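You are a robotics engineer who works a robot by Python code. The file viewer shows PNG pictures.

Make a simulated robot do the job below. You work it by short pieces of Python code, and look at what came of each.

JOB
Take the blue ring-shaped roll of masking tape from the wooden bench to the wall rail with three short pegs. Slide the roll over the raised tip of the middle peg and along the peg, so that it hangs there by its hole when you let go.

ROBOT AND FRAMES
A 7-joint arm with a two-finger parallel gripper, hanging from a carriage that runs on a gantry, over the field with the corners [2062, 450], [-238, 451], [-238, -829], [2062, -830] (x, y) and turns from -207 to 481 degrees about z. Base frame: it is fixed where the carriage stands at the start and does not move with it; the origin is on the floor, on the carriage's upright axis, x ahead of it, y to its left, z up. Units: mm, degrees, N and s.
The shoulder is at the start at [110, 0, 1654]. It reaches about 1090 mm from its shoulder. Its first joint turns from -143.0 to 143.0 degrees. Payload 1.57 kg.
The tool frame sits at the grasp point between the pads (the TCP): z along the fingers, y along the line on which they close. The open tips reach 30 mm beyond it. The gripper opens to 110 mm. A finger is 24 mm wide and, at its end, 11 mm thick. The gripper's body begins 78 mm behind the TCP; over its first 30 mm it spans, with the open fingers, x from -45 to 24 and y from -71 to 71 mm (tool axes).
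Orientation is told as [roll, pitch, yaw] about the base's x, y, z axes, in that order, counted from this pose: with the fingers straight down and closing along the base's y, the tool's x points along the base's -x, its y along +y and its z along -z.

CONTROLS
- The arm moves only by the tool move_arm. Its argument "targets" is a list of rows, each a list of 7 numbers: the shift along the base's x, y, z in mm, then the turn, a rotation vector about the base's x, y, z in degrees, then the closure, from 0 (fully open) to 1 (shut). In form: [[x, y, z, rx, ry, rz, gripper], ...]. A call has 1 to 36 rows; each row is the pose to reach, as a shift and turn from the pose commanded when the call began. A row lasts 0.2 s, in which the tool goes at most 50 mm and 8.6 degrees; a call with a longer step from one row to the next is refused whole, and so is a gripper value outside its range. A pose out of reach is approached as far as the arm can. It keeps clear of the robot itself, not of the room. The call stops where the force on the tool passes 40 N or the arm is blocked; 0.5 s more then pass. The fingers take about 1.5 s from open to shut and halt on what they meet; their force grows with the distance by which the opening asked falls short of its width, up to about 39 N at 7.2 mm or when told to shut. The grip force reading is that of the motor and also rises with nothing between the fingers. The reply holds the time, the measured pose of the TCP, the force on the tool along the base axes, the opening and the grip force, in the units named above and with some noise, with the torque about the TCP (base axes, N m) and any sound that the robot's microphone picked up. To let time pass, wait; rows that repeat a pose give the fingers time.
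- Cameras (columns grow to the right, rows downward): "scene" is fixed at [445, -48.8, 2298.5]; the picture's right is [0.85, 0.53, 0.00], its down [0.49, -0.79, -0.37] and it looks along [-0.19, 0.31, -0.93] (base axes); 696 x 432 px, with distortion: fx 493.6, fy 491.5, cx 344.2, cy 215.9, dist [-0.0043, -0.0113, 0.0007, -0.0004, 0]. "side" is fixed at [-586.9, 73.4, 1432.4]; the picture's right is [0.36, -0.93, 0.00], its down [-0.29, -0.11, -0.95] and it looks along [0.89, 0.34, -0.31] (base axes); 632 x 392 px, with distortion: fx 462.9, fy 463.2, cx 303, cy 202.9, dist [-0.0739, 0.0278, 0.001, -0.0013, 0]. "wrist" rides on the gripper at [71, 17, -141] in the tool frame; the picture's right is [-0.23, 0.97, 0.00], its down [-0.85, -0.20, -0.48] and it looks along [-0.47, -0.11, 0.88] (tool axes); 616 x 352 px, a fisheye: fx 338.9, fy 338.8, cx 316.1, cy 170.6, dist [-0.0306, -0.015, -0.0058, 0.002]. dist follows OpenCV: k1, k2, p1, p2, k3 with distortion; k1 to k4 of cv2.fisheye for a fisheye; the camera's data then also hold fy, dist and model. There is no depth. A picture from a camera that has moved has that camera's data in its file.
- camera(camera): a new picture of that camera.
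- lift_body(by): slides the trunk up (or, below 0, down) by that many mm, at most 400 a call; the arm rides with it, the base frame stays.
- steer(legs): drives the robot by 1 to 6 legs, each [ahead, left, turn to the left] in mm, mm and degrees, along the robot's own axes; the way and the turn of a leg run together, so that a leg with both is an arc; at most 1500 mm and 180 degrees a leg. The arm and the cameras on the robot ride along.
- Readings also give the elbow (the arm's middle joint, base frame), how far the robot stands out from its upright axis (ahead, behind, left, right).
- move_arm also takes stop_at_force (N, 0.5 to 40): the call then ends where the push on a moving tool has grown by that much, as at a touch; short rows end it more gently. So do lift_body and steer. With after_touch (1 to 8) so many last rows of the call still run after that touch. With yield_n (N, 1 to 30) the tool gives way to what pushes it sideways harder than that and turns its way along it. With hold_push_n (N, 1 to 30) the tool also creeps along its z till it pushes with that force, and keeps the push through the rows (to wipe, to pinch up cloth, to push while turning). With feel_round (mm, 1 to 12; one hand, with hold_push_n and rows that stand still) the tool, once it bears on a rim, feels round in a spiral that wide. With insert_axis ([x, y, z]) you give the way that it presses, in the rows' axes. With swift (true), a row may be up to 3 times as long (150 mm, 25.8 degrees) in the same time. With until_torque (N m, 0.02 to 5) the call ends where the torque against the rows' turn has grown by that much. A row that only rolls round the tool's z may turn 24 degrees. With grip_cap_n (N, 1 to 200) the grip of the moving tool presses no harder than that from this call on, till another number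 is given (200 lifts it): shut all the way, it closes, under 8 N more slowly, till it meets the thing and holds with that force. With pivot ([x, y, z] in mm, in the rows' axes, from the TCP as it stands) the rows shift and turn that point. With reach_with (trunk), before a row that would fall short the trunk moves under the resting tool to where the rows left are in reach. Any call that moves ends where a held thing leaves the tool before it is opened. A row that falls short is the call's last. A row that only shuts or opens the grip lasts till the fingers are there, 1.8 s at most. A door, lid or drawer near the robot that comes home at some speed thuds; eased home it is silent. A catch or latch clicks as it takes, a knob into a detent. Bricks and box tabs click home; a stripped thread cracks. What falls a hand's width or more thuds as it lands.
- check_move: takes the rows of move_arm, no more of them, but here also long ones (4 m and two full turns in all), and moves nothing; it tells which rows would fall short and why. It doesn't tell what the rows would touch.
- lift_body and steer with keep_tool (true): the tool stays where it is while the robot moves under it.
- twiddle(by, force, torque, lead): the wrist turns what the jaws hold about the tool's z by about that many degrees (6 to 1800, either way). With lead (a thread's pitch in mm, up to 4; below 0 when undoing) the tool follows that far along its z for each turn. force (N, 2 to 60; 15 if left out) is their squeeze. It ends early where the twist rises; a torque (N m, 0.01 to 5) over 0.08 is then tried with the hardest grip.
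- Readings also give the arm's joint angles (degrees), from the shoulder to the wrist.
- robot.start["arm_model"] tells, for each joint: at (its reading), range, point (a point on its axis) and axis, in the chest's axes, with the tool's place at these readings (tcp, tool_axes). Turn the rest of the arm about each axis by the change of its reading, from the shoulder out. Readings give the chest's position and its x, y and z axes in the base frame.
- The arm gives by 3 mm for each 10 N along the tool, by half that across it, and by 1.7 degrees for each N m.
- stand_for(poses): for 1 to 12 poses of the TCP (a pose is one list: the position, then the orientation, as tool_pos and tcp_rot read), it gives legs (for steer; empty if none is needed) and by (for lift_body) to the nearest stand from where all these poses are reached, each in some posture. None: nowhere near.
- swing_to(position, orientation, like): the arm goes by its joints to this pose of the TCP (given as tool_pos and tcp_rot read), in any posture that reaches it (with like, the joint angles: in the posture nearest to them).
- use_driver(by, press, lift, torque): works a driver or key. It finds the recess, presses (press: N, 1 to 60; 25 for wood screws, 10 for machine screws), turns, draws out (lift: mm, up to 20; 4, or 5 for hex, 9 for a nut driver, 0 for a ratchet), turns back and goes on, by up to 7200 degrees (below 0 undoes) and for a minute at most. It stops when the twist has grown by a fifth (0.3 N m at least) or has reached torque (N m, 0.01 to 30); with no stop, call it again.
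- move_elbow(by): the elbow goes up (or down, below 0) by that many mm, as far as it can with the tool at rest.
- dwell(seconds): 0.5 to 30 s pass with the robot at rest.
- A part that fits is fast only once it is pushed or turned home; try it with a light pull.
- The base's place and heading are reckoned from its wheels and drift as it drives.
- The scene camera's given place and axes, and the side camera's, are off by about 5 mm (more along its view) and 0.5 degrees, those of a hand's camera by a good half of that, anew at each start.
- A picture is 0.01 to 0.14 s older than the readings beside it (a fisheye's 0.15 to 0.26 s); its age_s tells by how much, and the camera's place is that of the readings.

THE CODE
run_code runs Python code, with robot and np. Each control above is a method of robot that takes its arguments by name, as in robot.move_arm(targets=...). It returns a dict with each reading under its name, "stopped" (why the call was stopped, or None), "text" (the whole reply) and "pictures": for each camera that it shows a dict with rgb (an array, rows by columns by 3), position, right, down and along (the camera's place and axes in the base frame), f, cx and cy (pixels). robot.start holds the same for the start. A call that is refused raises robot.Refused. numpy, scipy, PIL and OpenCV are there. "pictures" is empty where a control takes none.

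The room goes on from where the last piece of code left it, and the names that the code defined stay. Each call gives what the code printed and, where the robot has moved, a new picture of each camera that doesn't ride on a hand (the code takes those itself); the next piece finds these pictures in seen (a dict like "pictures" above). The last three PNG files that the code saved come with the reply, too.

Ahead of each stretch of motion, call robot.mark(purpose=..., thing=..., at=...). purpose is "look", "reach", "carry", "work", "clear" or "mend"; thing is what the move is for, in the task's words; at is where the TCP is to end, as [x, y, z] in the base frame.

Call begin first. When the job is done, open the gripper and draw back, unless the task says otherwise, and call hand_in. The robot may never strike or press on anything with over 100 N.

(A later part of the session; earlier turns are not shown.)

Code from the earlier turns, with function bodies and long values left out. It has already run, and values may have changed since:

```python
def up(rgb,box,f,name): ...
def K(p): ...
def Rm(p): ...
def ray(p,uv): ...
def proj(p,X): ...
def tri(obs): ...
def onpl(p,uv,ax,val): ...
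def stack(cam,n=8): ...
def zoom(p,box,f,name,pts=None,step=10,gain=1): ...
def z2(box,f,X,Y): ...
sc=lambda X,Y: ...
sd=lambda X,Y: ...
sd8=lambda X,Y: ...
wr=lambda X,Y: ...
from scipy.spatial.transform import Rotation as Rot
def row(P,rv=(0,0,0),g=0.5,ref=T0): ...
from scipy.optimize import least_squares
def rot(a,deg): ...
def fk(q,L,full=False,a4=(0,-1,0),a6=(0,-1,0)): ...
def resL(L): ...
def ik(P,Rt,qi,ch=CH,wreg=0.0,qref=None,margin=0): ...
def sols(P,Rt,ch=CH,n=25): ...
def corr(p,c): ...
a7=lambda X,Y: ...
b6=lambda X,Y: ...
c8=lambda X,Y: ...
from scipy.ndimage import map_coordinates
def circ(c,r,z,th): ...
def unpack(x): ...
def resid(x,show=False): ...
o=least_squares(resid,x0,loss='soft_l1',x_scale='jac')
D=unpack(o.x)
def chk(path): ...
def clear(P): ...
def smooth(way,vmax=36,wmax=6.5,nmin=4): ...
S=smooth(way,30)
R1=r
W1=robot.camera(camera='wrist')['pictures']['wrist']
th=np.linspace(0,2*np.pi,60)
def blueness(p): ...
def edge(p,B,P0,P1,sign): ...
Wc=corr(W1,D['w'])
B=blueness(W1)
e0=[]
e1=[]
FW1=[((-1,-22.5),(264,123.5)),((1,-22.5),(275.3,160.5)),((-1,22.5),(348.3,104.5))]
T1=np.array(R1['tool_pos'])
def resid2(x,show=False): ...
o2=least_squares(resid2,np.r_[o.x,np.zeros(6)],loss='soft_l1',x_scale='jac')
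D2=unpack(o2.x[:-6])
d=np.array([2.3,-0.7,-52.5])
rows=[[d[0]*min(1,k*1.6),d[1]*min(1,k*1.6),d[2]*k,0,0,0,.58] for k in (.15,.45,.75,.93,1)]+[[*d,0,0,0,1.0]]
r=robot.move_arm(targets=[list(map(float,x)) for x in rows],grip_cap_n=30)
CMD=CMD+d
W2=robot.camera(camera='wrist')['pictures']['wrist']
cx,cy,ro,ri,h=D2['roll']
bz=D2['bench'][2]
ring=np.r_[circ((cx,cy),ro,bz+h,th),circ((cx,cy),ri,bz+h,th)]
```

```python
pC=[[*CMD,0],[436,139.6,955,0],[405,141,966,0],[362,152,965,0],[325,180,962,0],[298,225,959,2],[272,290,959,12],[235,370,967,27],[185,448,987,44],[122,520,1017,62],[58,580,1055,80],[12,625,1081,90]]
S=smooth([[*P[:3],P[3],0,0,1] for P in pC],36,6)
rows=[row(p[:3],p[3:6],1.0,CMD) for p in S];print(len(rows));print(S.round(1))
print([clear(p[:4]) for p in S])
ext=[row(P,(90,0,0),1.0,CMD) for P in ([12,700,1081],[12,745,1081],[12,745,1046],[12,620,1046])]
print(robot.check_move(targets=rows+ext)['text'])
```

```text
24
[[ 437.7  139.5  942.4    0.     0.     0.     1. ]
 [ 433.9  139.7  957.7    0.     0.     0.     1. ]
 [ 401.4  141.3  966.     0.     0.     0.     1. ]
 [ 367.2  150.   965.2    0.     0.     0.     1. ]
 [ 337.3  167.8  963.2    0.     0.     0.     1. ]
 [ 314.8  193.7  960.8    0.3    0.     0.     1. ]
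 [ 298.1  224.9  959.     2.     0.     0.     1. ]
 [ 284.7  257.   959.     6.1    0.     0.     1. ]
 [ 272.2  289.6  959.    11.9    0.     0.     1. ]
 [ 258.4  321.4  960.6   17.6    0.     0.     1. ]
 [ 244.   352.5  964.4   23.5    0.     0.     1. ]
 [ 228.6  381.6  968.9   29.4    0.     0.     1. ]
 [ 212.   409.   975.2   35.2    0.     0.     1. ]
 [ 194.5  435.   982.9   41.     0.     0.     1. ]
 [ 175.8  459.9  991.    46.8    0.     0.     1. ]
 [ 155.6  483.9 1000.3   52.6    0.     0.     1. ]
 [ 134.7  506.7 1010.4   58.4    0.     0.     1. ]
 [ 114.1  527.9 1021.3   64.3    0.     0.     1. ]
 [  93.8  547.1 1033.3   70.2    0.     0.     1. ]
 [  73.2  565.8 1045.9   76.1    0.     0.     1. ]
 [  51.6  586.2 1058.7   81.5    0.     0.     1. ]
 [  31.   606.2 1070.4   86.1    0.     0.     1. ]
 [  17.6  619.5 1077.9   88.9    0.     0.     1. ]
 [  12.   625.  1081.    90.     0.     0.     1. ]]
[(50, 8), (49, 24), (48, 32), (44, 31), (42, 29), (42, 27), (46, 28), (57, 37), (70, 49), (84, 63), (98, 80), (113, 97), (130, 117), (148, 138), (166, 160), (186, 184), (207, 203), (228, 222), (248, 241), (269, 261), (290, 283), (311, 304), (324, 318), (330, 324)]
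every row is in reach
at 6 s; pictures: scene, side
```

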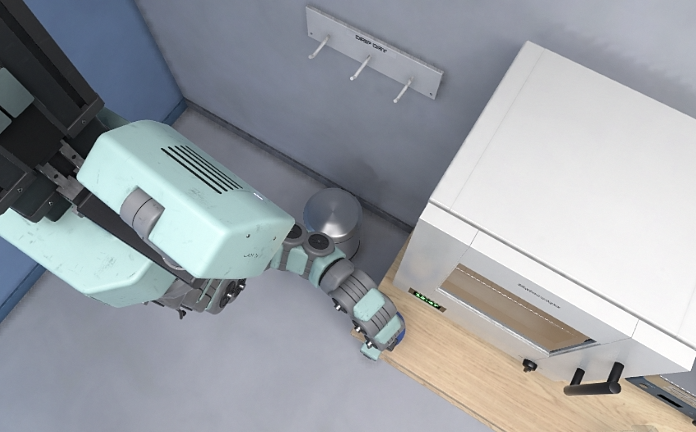

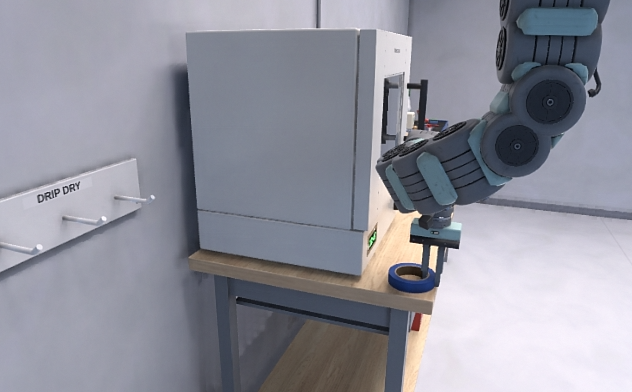

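```python
robot.mark(purpose='carry',thing='blue roll of masking tape',at=[12,625,1081])
r=robot.move_arm(targets=rows);print(r['text'],r['stopped'])
R3=r
if r['stopped'] is None: CMD=S[-1][:3].copy()
W3=robot.camera(camera='wrist')['pictures']['wrist']
mx,sp,yb,zb,ybend,yt,ztp,xr,zT,zB=D2['rail']
peg=np.array([[mx+k*sp,y,z] for k in(-1,0,1) for y,z in((yb,zb),(ybend,zb),(yt,ztp))])
def pose(r): return np.array(r['tool_pos']),Rot.from_euler('xyz',r['tcp_rot'],degrees=True).as_matrix()
P,R=pose(r)
ringL=np.r_[circ((0,46),ro,-11.5,th),circ((0,46),ri,-11.5,th)]
zoom(W3,(0,0,616,352),2,'a.png',pts=proj(corr(W3,D2['w']),np.r_[peg,ringL@R.T+P]),step=50)
SD3=robot.camera(camera='side')['pictures']['side']
zoom(SD3,(0,140,280,330),4,'b.png',pts=proj(corr(SD3,D2['sd']),np.r_[peg,ringL@R.T+P]),step=20)
```

```text
clock: 11.0
tool_pos: [12.9, 626.6, 1083.8]
tcp_rot: [89.8, 0.1, 0.0]
wrist_force: [0.6, -0.5, -0.1]
moment: [-0.02, 0.01, -0.02]
width: 17.3
grip_force: 24.6
joint angles: [-102.2, 1.6, -2.8, 19.4, 55.9, 5.1, 29.6]
elbow: [54.0, 146.2, 1109.4]
joints allow a turn about the tool's z of: [150.0, -280.0]
trunk travel left (down, up): [-507.0, 88.0]
robot x, y, heading: [-2.8, 1.0, 0.1]
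stands out: [319.0, 140.0, 655.0, 100.0]
chest position: [-0.3, 0.4, 1569.2]
chest axes: [[1.0, 0.0, -0.0001], [0.0, 1.0, -0.0002], [0.0001, 0.0002, 1.0]] None
at 11 s; pictures: scene, side, a.png, b.png
```

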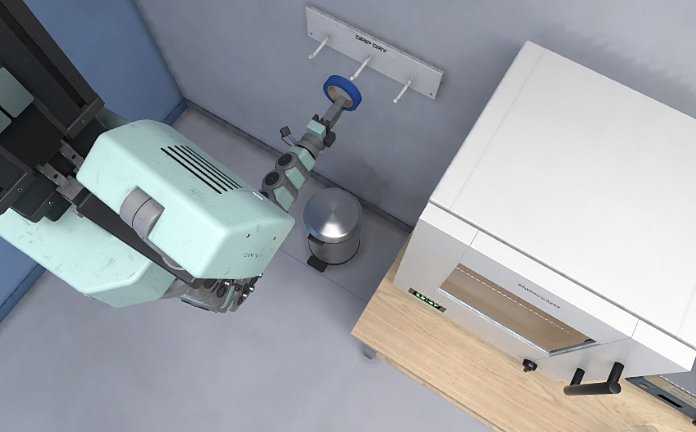

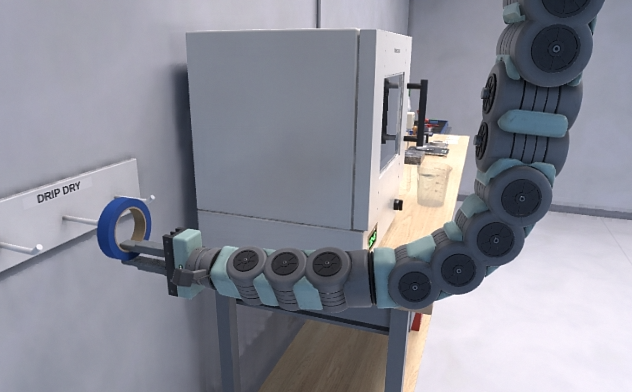

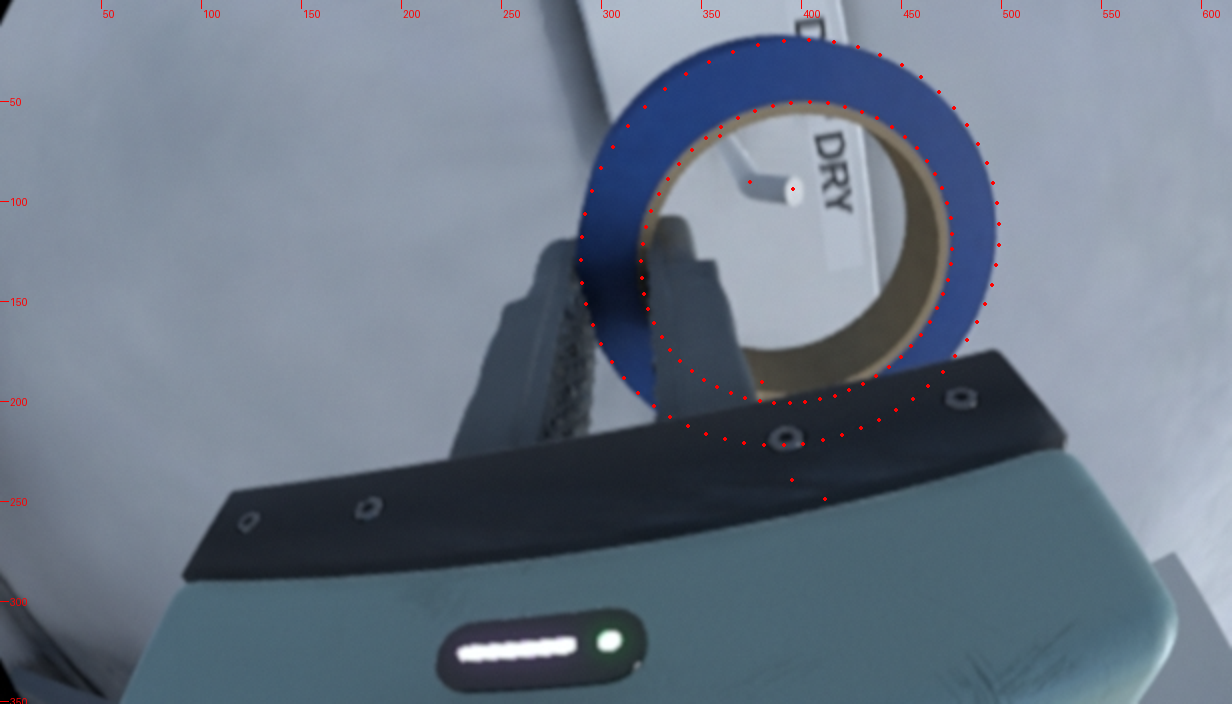

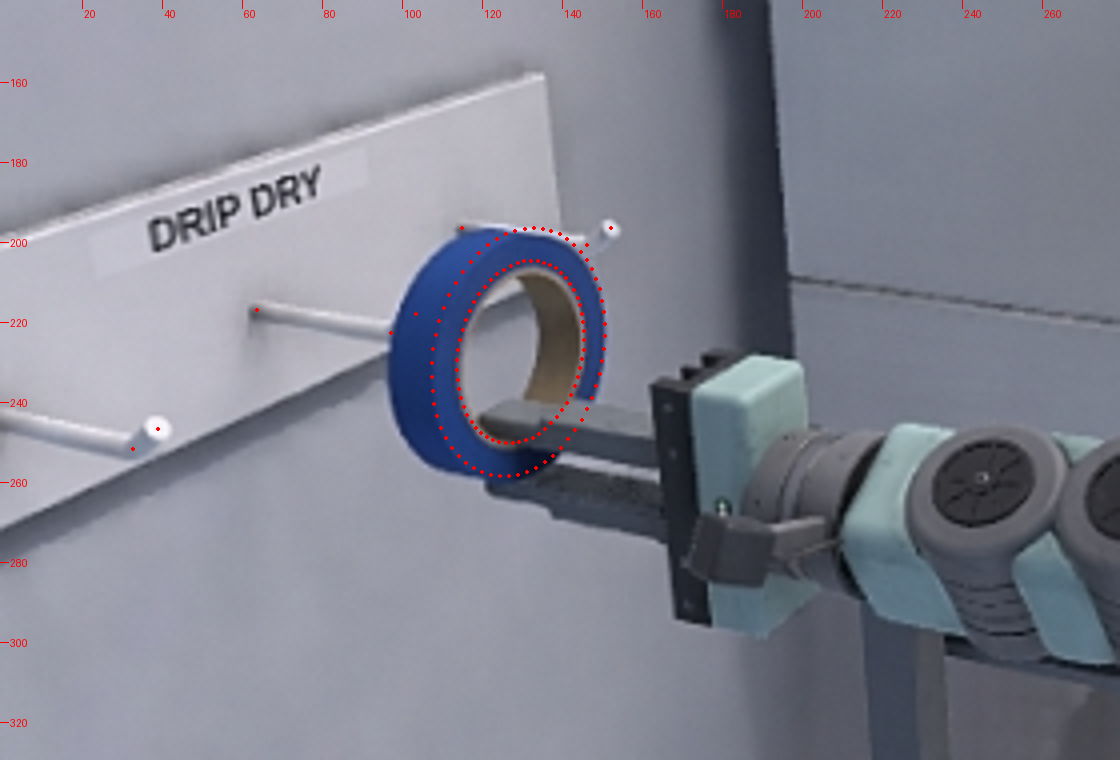

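```python
way=[[*CMD,0,0,0,1],[12,670,1080,0,0,0,1],[12,708,1078,0,0,0,1],[12,733,1068,0,0,0,1],[12,743,1055,0,0,0,1]]
S=smooth(way,16);rows=[row(p[:3],(0,0,0),1.0,CMD) for p in S];print(S[:,:3].round(1))
c=robot.check_move(targets=rows+[row([12,743,1044],(0,0,0),1.0,CMD)])['text'];print(c)
if c.startswith('every'):
    robot.mark(purpose='carry',thing='blue roll of masking tape onto the middle peg',at=[12,743,1049])
    r=robot.move_arm(targets=rows);print(r['text'],r['stopped']);R4=r
    if r['stopped'] is None: CMD=S[-1][:3].copy()
    W4=robot.camera(camera='wrist')['pictures']['wrist'];P,R=pose(r)
    zoom(W4,(260,0,560,240),4,'a.png',pts=proj(corr(W4,D2['w']),np.r_[peg,ringL@R.T+P]),step=20)
    SD4=robot.camera(camera='side')['pictures']['side']
    zoom(SD4,(0,150,200,320),6,'b.png',step=20)
    zoom(robot.camera(camera='scene')['pictures']['scene'],(295,0,455,135),7,'c.png')
```

```text
[[  12.   628.5 1081. ]
 [  12.   637.  1080.9]
 [  12.   650.6 1080.6]
 [  12.   665.6 1080.1]
 [  12.   680.7 1079.6]
 [  12.   695.9 1079. ]
 [  12.   710.6 1077.6]
 [  12.   725.4 1072.6]
 [  12.   736.  1065.3]
 [  12.   741.2 1058.3]
 [  12.   743.  1055. ]]
every row is in reach
clock: 13.5
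tool_pos: [12.3, 741.9, 1055.0]
tcp_rot: [89.8, 0.0, 0.0]
wrist_force: [-1.1, 0.1, -0.4]
moment: [-0.04, -0.02, 0.01]
width: 17.3
grip_force: 24.2
joint angles: [-120.8, 10.9, 9.0, 6.1, 40.3, 10.7, 70.4]
elbow: [47.2, 279.5, 1154.1]
joints allow a turn about the tool's z of: [100.0, -260.0]
trunk travel left (down, up): [-507.0, 88.0]
robot x, y, heading: [-2.8, 1.0, 0.1]
stands out: [319.0, 140.0, 772.0, 104.0]
chest position: [-0.2, 0.5, 1569.2]
chest axes: [[1.0, 0.0, 0.0], [0.0, 1.0, -0.0001], [0.0, 0.0001, 1.0]] None
at 14 s; pictures: scene, side, a.png, b.png, c.png
```

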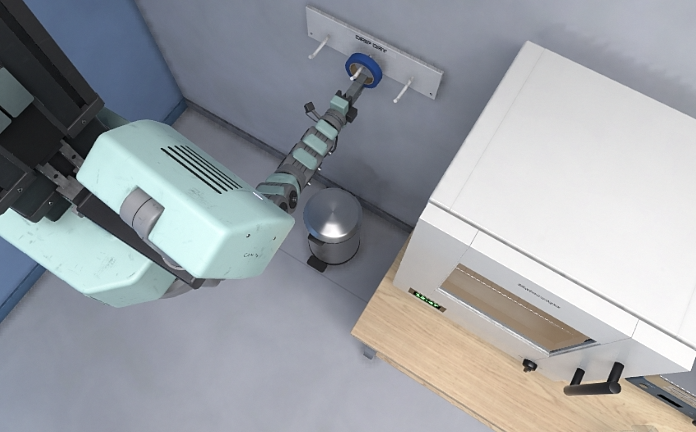

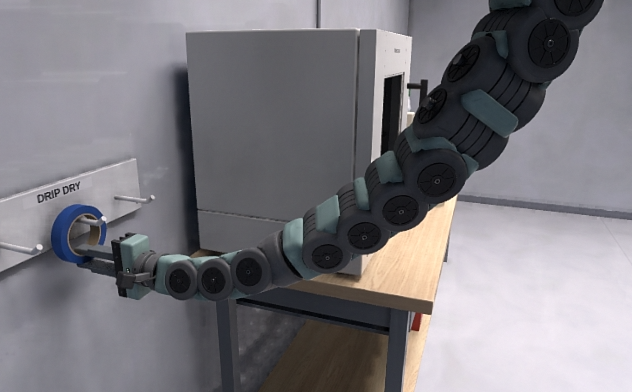

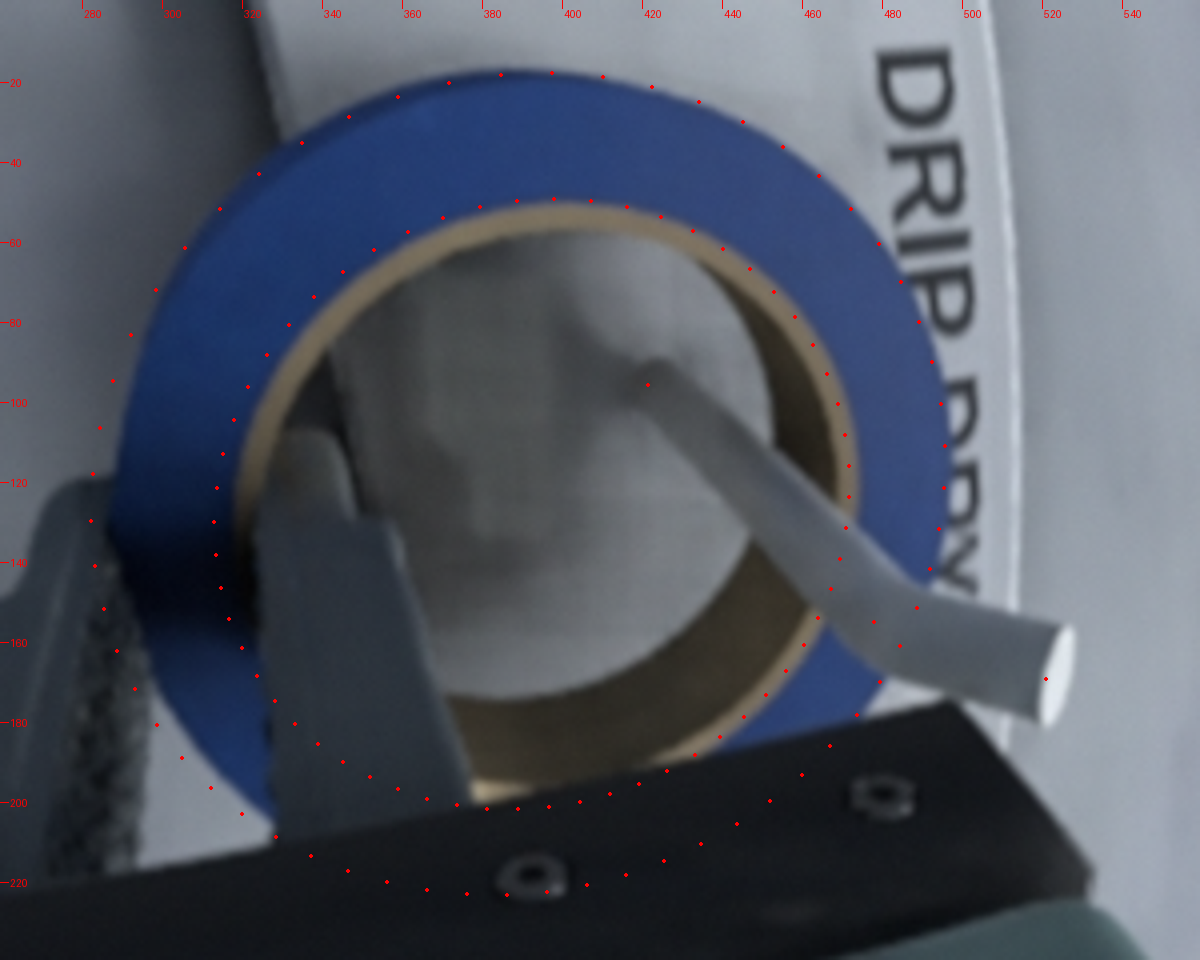

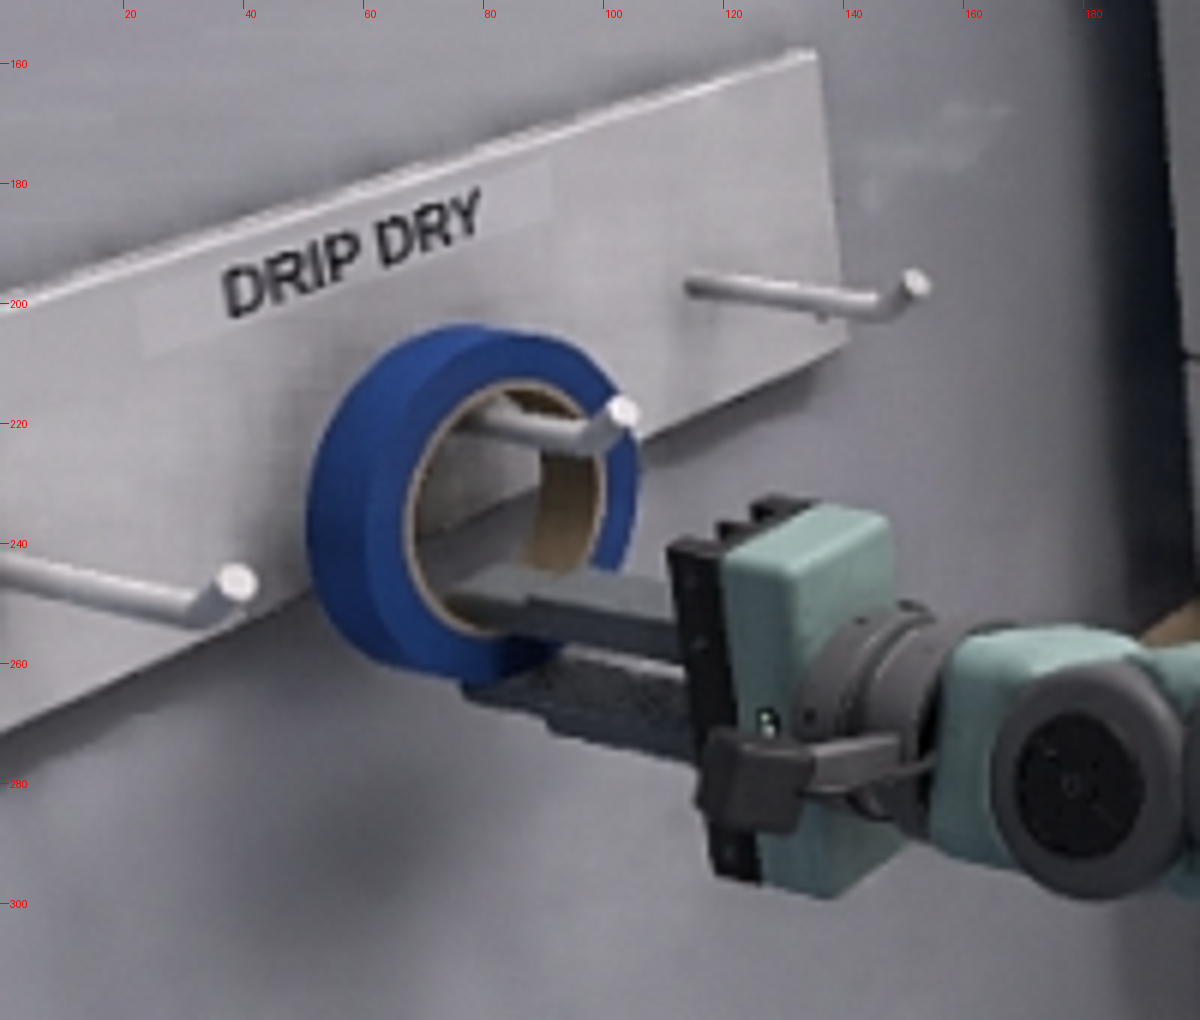

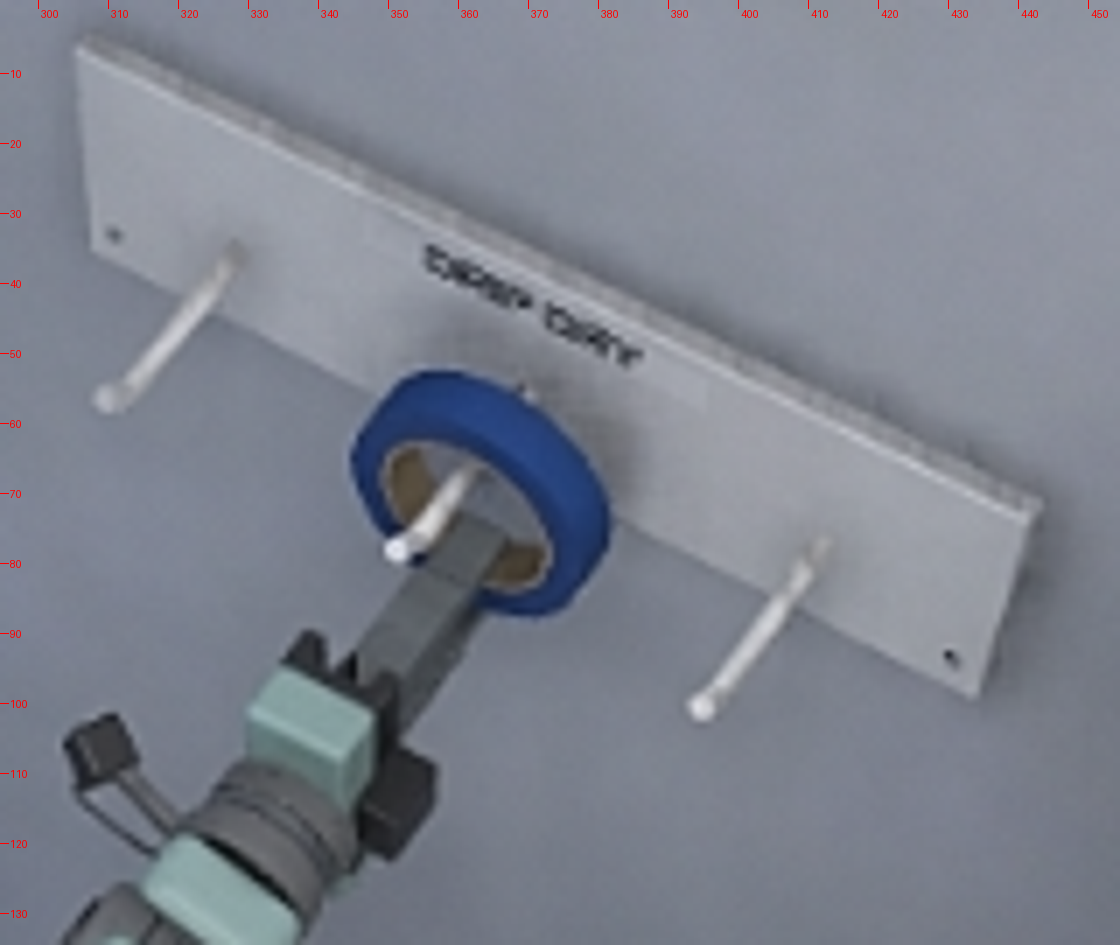

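```python
robot.mark(purpose='carry',thing='blue roll of masking tape onto the middle peg',at=[12,743,1049])
r=robot.move_arm(targets=[[0,0,-1.0*k,0,0,0,1.0] for k in (1.5,3,4,5,6,7,8)],stop_at_force=2.0);print(r['text'],r['stopped']);R5=r
W5=robot.camera(camera='wrist')['pictures']['wrist']
zoom(W5,(260,0,560,240),4,'a.png',step=20)
zoom(robot.camera(camera='side')['pictures']['side'],(0,150,200,320),6,'b.png',step=20)
print(robot.check_move(targets=[[0,-y,0,0,0,0,.6] for y in (10,40,80,120,150)])['text'])
```

```text
clock: 15.1
tool_pos: [10.9, 741.9, 1052.1]
tcp_rot: [89.8, 0.0, 0.0]
wrist_force: [0.5, 0.4, 0.1]
moment: [0.01, -0.01, 0.01]
width: 17.3
grip_force: 24.3
joint angles: [-120.9, 11.3, 8.8, 5.4, 38.2, 11.3, 72.4]
elbow: [44.3, 282.3, 1156.0]
joints allow a turn about the tool's z of: [100.0, -260.0]
trunk travel left (down, up): [-507.0, 88.0]
robot x, y, heading: [-2.8, 1.0, 0.1]
stands out: [319.0, 140.0, 772.0, 104.0]
chest position: [-0.2, 0.6, 1569.2]
chest axes: [[1.0, 0.0, 0.0], [0.0, 1.0, 0.0], [0.0, 0.0, 1.0]]
stopped in row 5: the force on the tool changed by as much as was asked; the commanded pose now lies on the row's line, as far along as the tool got stopped in row 5: the force on the tool changed by as much as was asked; the commanded pose now lies on the row's line, as far along as the tool got
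every row is in reach
at 15 s; pictures: scene, side, a.png, b.png
```

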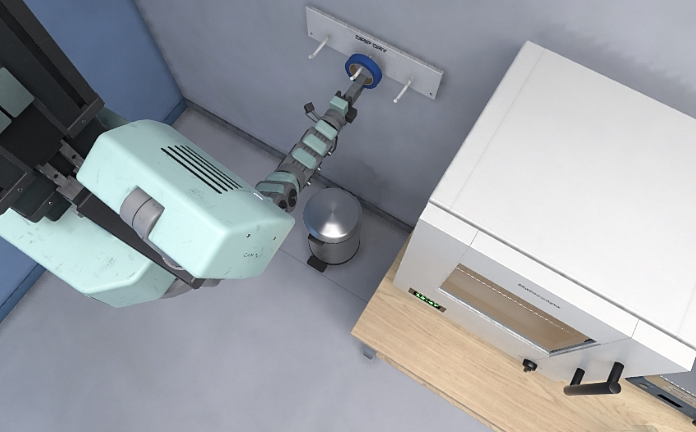

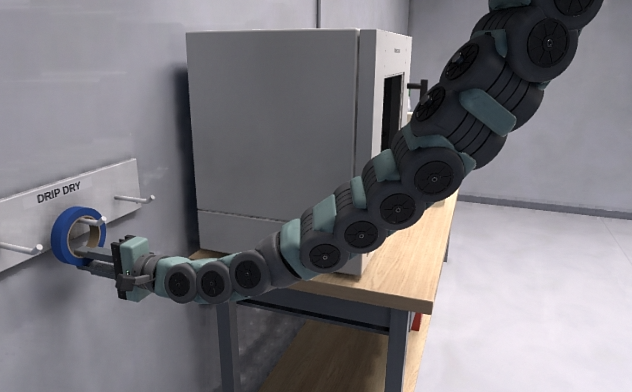

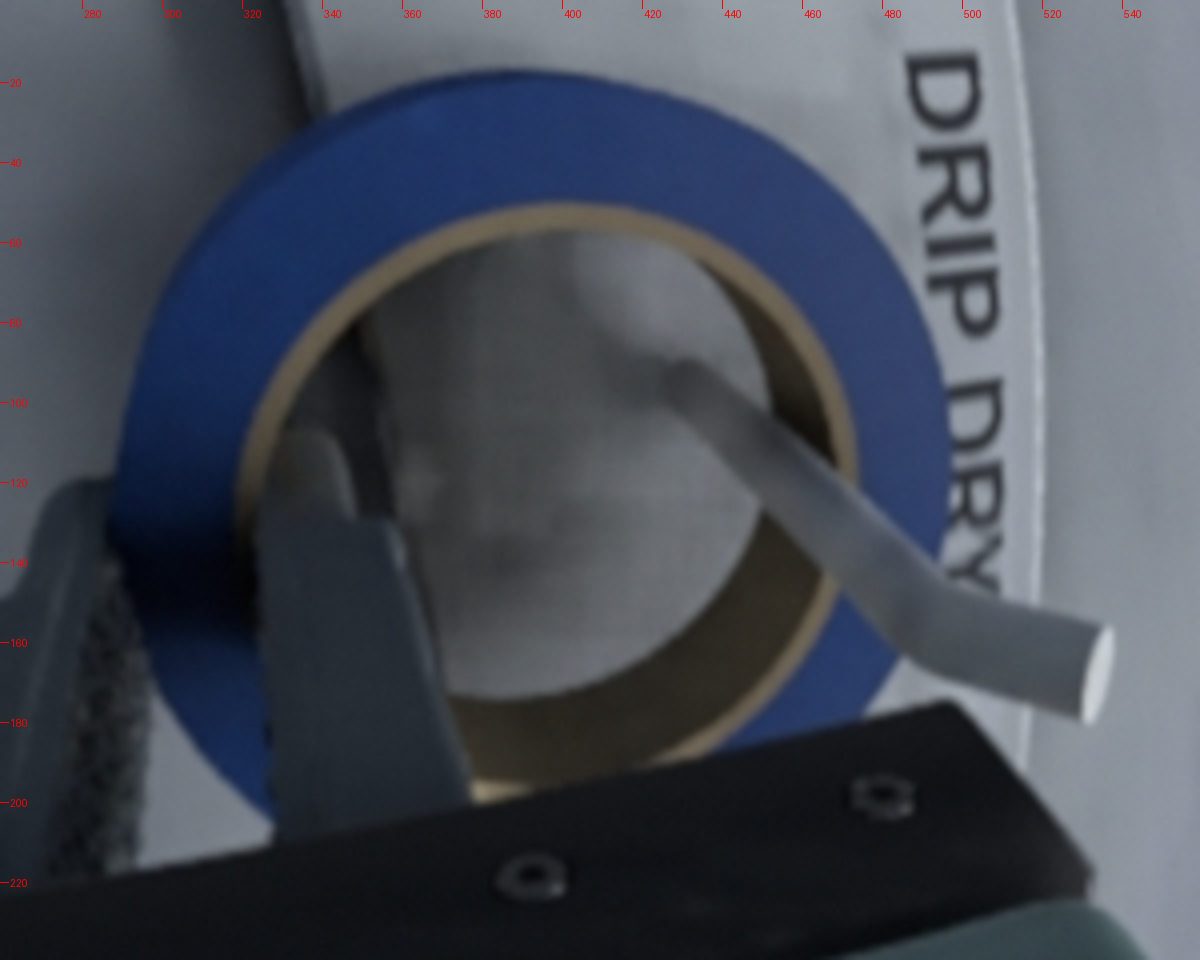

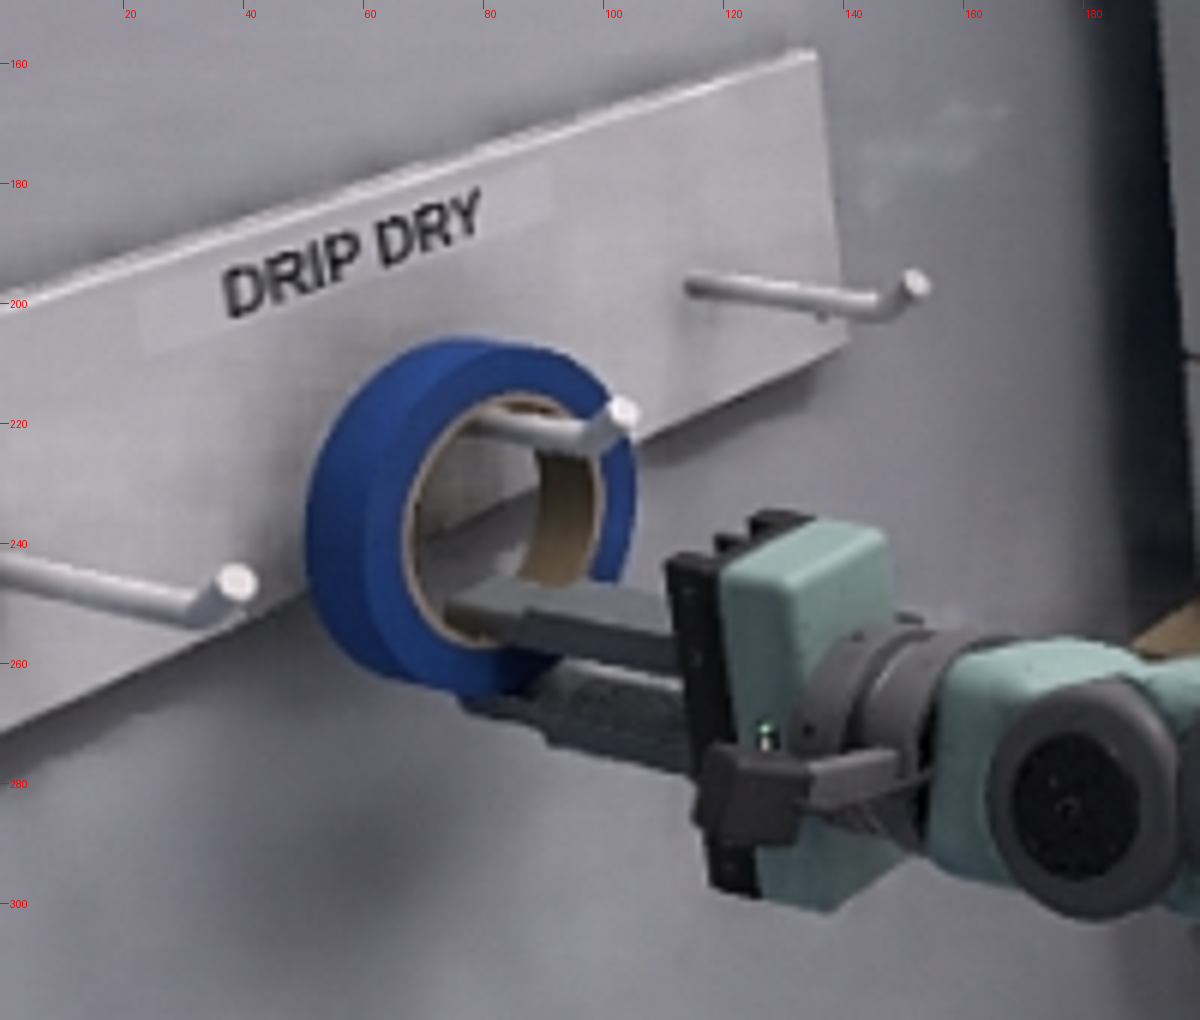

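```python
rows=[[0,0,0,0,0,0,.58]]+[[0,-y,0,0,0,0,g] for y,g in ((6,.58),(20,.58),(42,.58),(68,.58),(95,.62),(120,.75),(140,.88),(153,1-1e-9),(160,1))]
rows=[[0,0,0,0,0,0,.58]]+[[0,-y,0,0,0,0,g] for y,g in ((6,.58),(20,.58),(42,.58),(68,.55),(95,.44),(120,.3),(140,.16),(153,.04),(160,0.0))]
c=robot.check_move(targets=rows)['text'];print(c,rows)
if c.startswith('every'):
    robot.mark(purpose='clear',thing='blue roll of masking tape on the middle peg',at=[12,583,1052])
    r=robot.move_arm(targets=rows);print(r['text'],r['stopped'])
    zoom(robot.camera(camera='wrist')['pictures']['wrist'],(0,0,616,352),2,'a.png',step=50)
    zoom(robot.camera(camera='side')['pictures']['side'],(0,150,200,320),6,'b.png',step=20)
    zoom(robot.camera(camera='scene')['pictures']['scene'],(295,0,455,135),7,'c.png')
```

```text
every row is in reach [[0, 0, 0, 0, 0, 0, 0.58], [0, -6, 0, 0, 0, 0, 0.58], [0, -20, 0, 0, 0, 0, 0.58], [0, -42, 0, 0, 0, 0, 0.58], [0, -68, 0, 0, 0, 0, 0.55], [0, -95, 0, 0, 0, 0, 0.44], [0, -120, 0, 0, 0, 0, 0.3], [0, -140, 0, 0, 0, 0, 0.16], [0, -153, 0, 0, 0, 0, 0.04], [0, -160, 0, 0, 0, 0, 0.0]]
clock: 17.9
tool_pos: [13.4, 581.8, 1052.8]
tcp_rot: [90.1, -0.2, -0.1]
wrist_force: [-0.5, -0.5, 0.5]
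moment: [0.03, -0.02, -0.01]
width: 109.9
grip_force: 0.1
joint angles: [-105.6, -0.2, -1.9, 19.4, 48.4, 7.0, 39.4]
elbow: [64.7, 106.3, 1096.5]
joints allow a turn about the tool's z of: [140.0, -290.0]
trunk travel left (down, up): [-507.0, 88.0]
robot x, y, heading: [-2.8, 1.0, 0.1]
stands out: [319.0, 140.0, 612.0, 100.0]
chest position: [-0.2, 0.5, 1569.2]
chest axes: [[1.0, 0.0, -0.0001], [0.0, 1.0, -0.0001], [0.0001, 0.0001, 1.0]] None
at 18 s; pictures: scene, side, a.png, b.png, c.png
```

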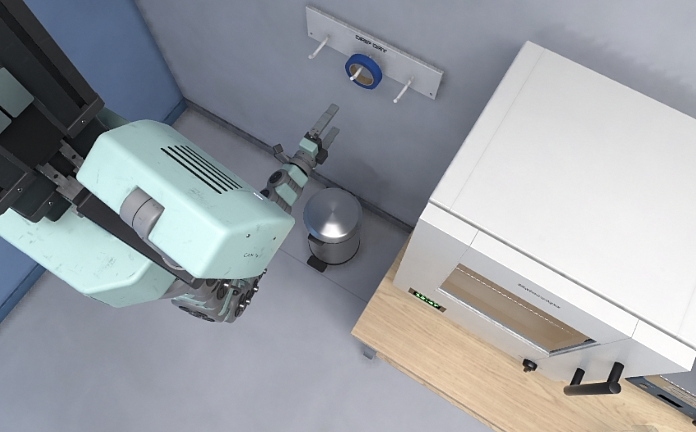

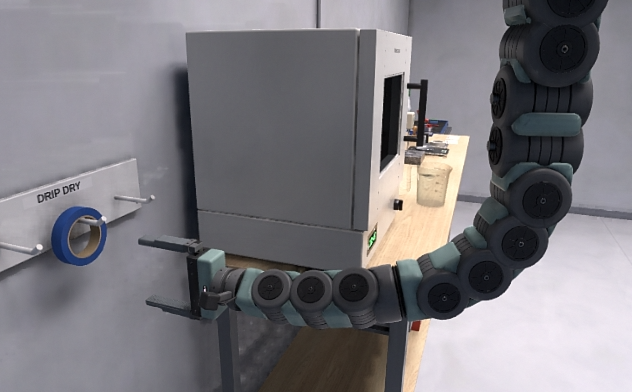

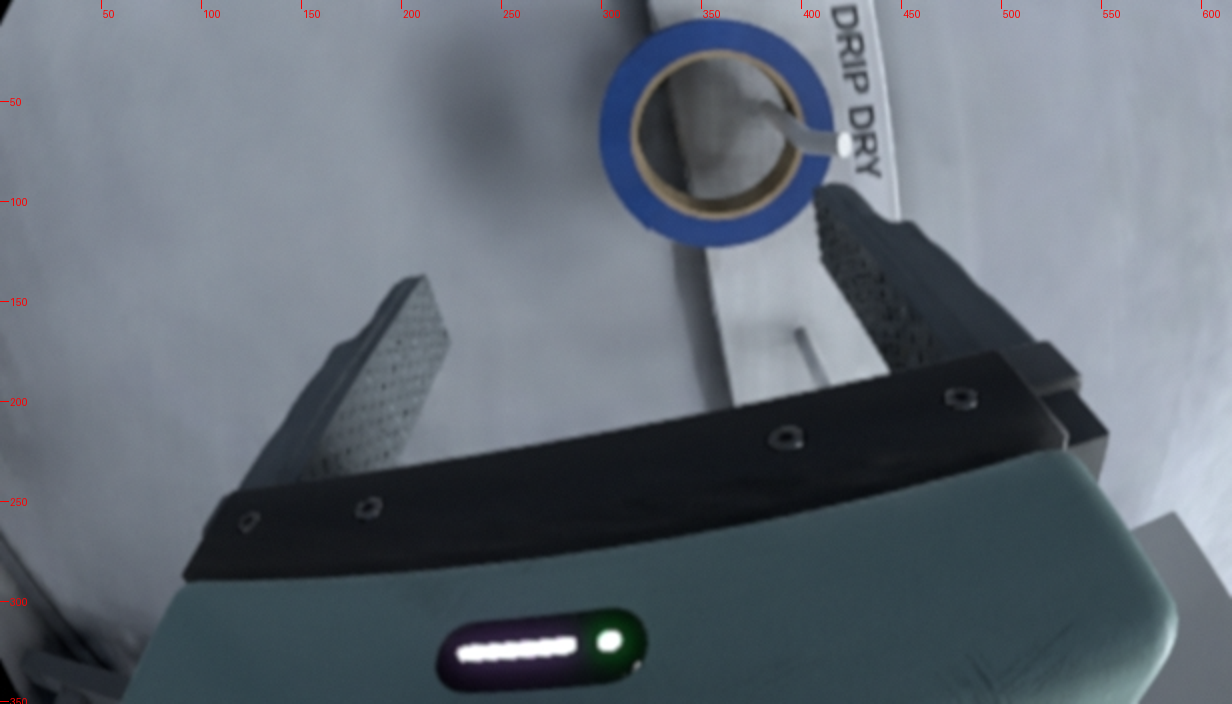

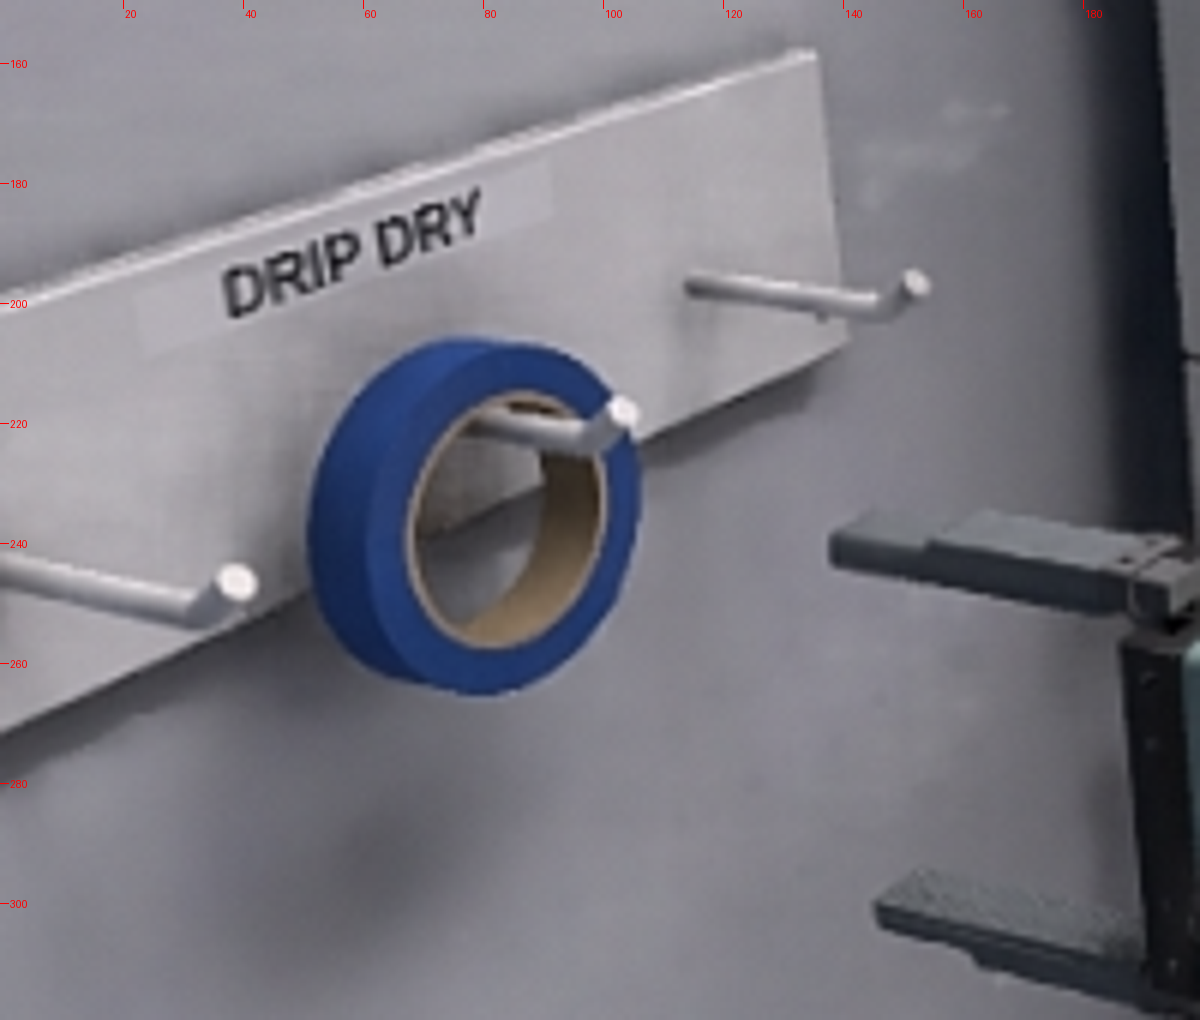

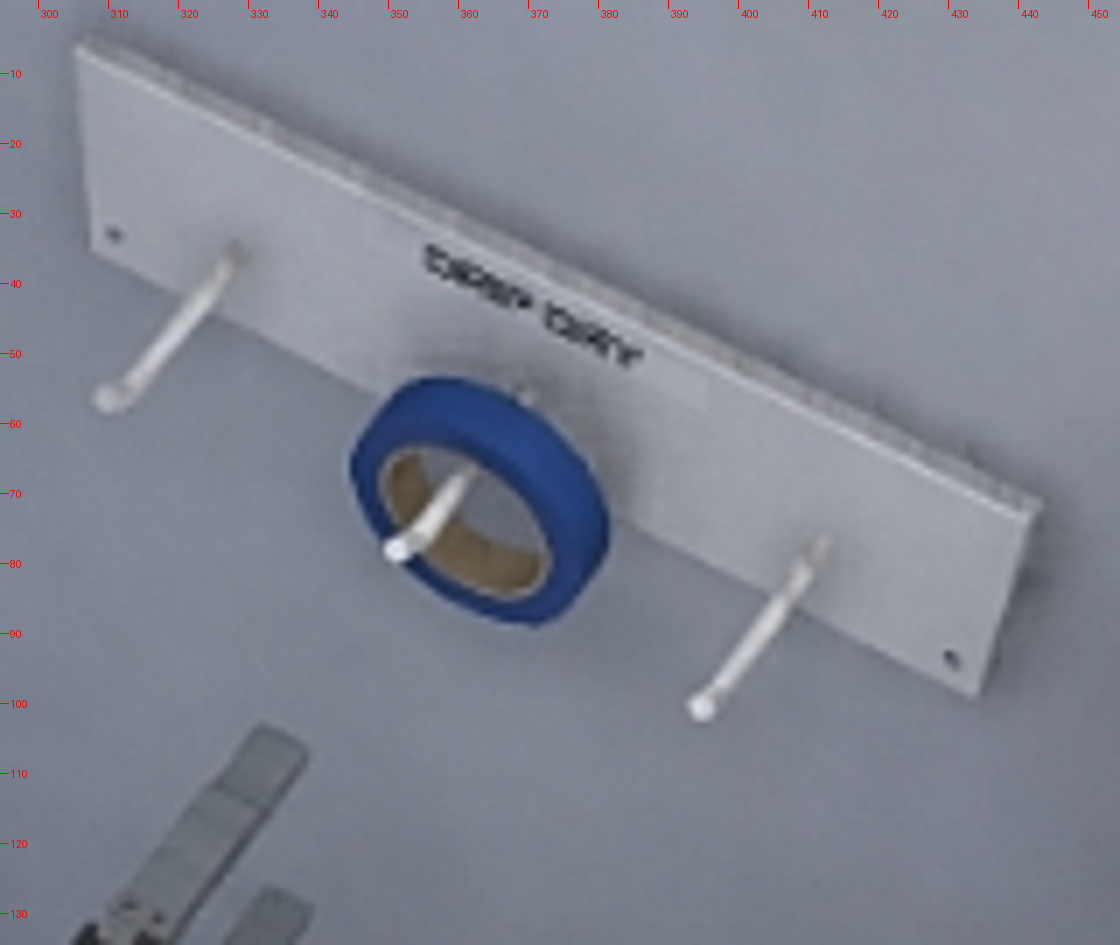

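Request:
hand_in()

```text
Handed in.
```

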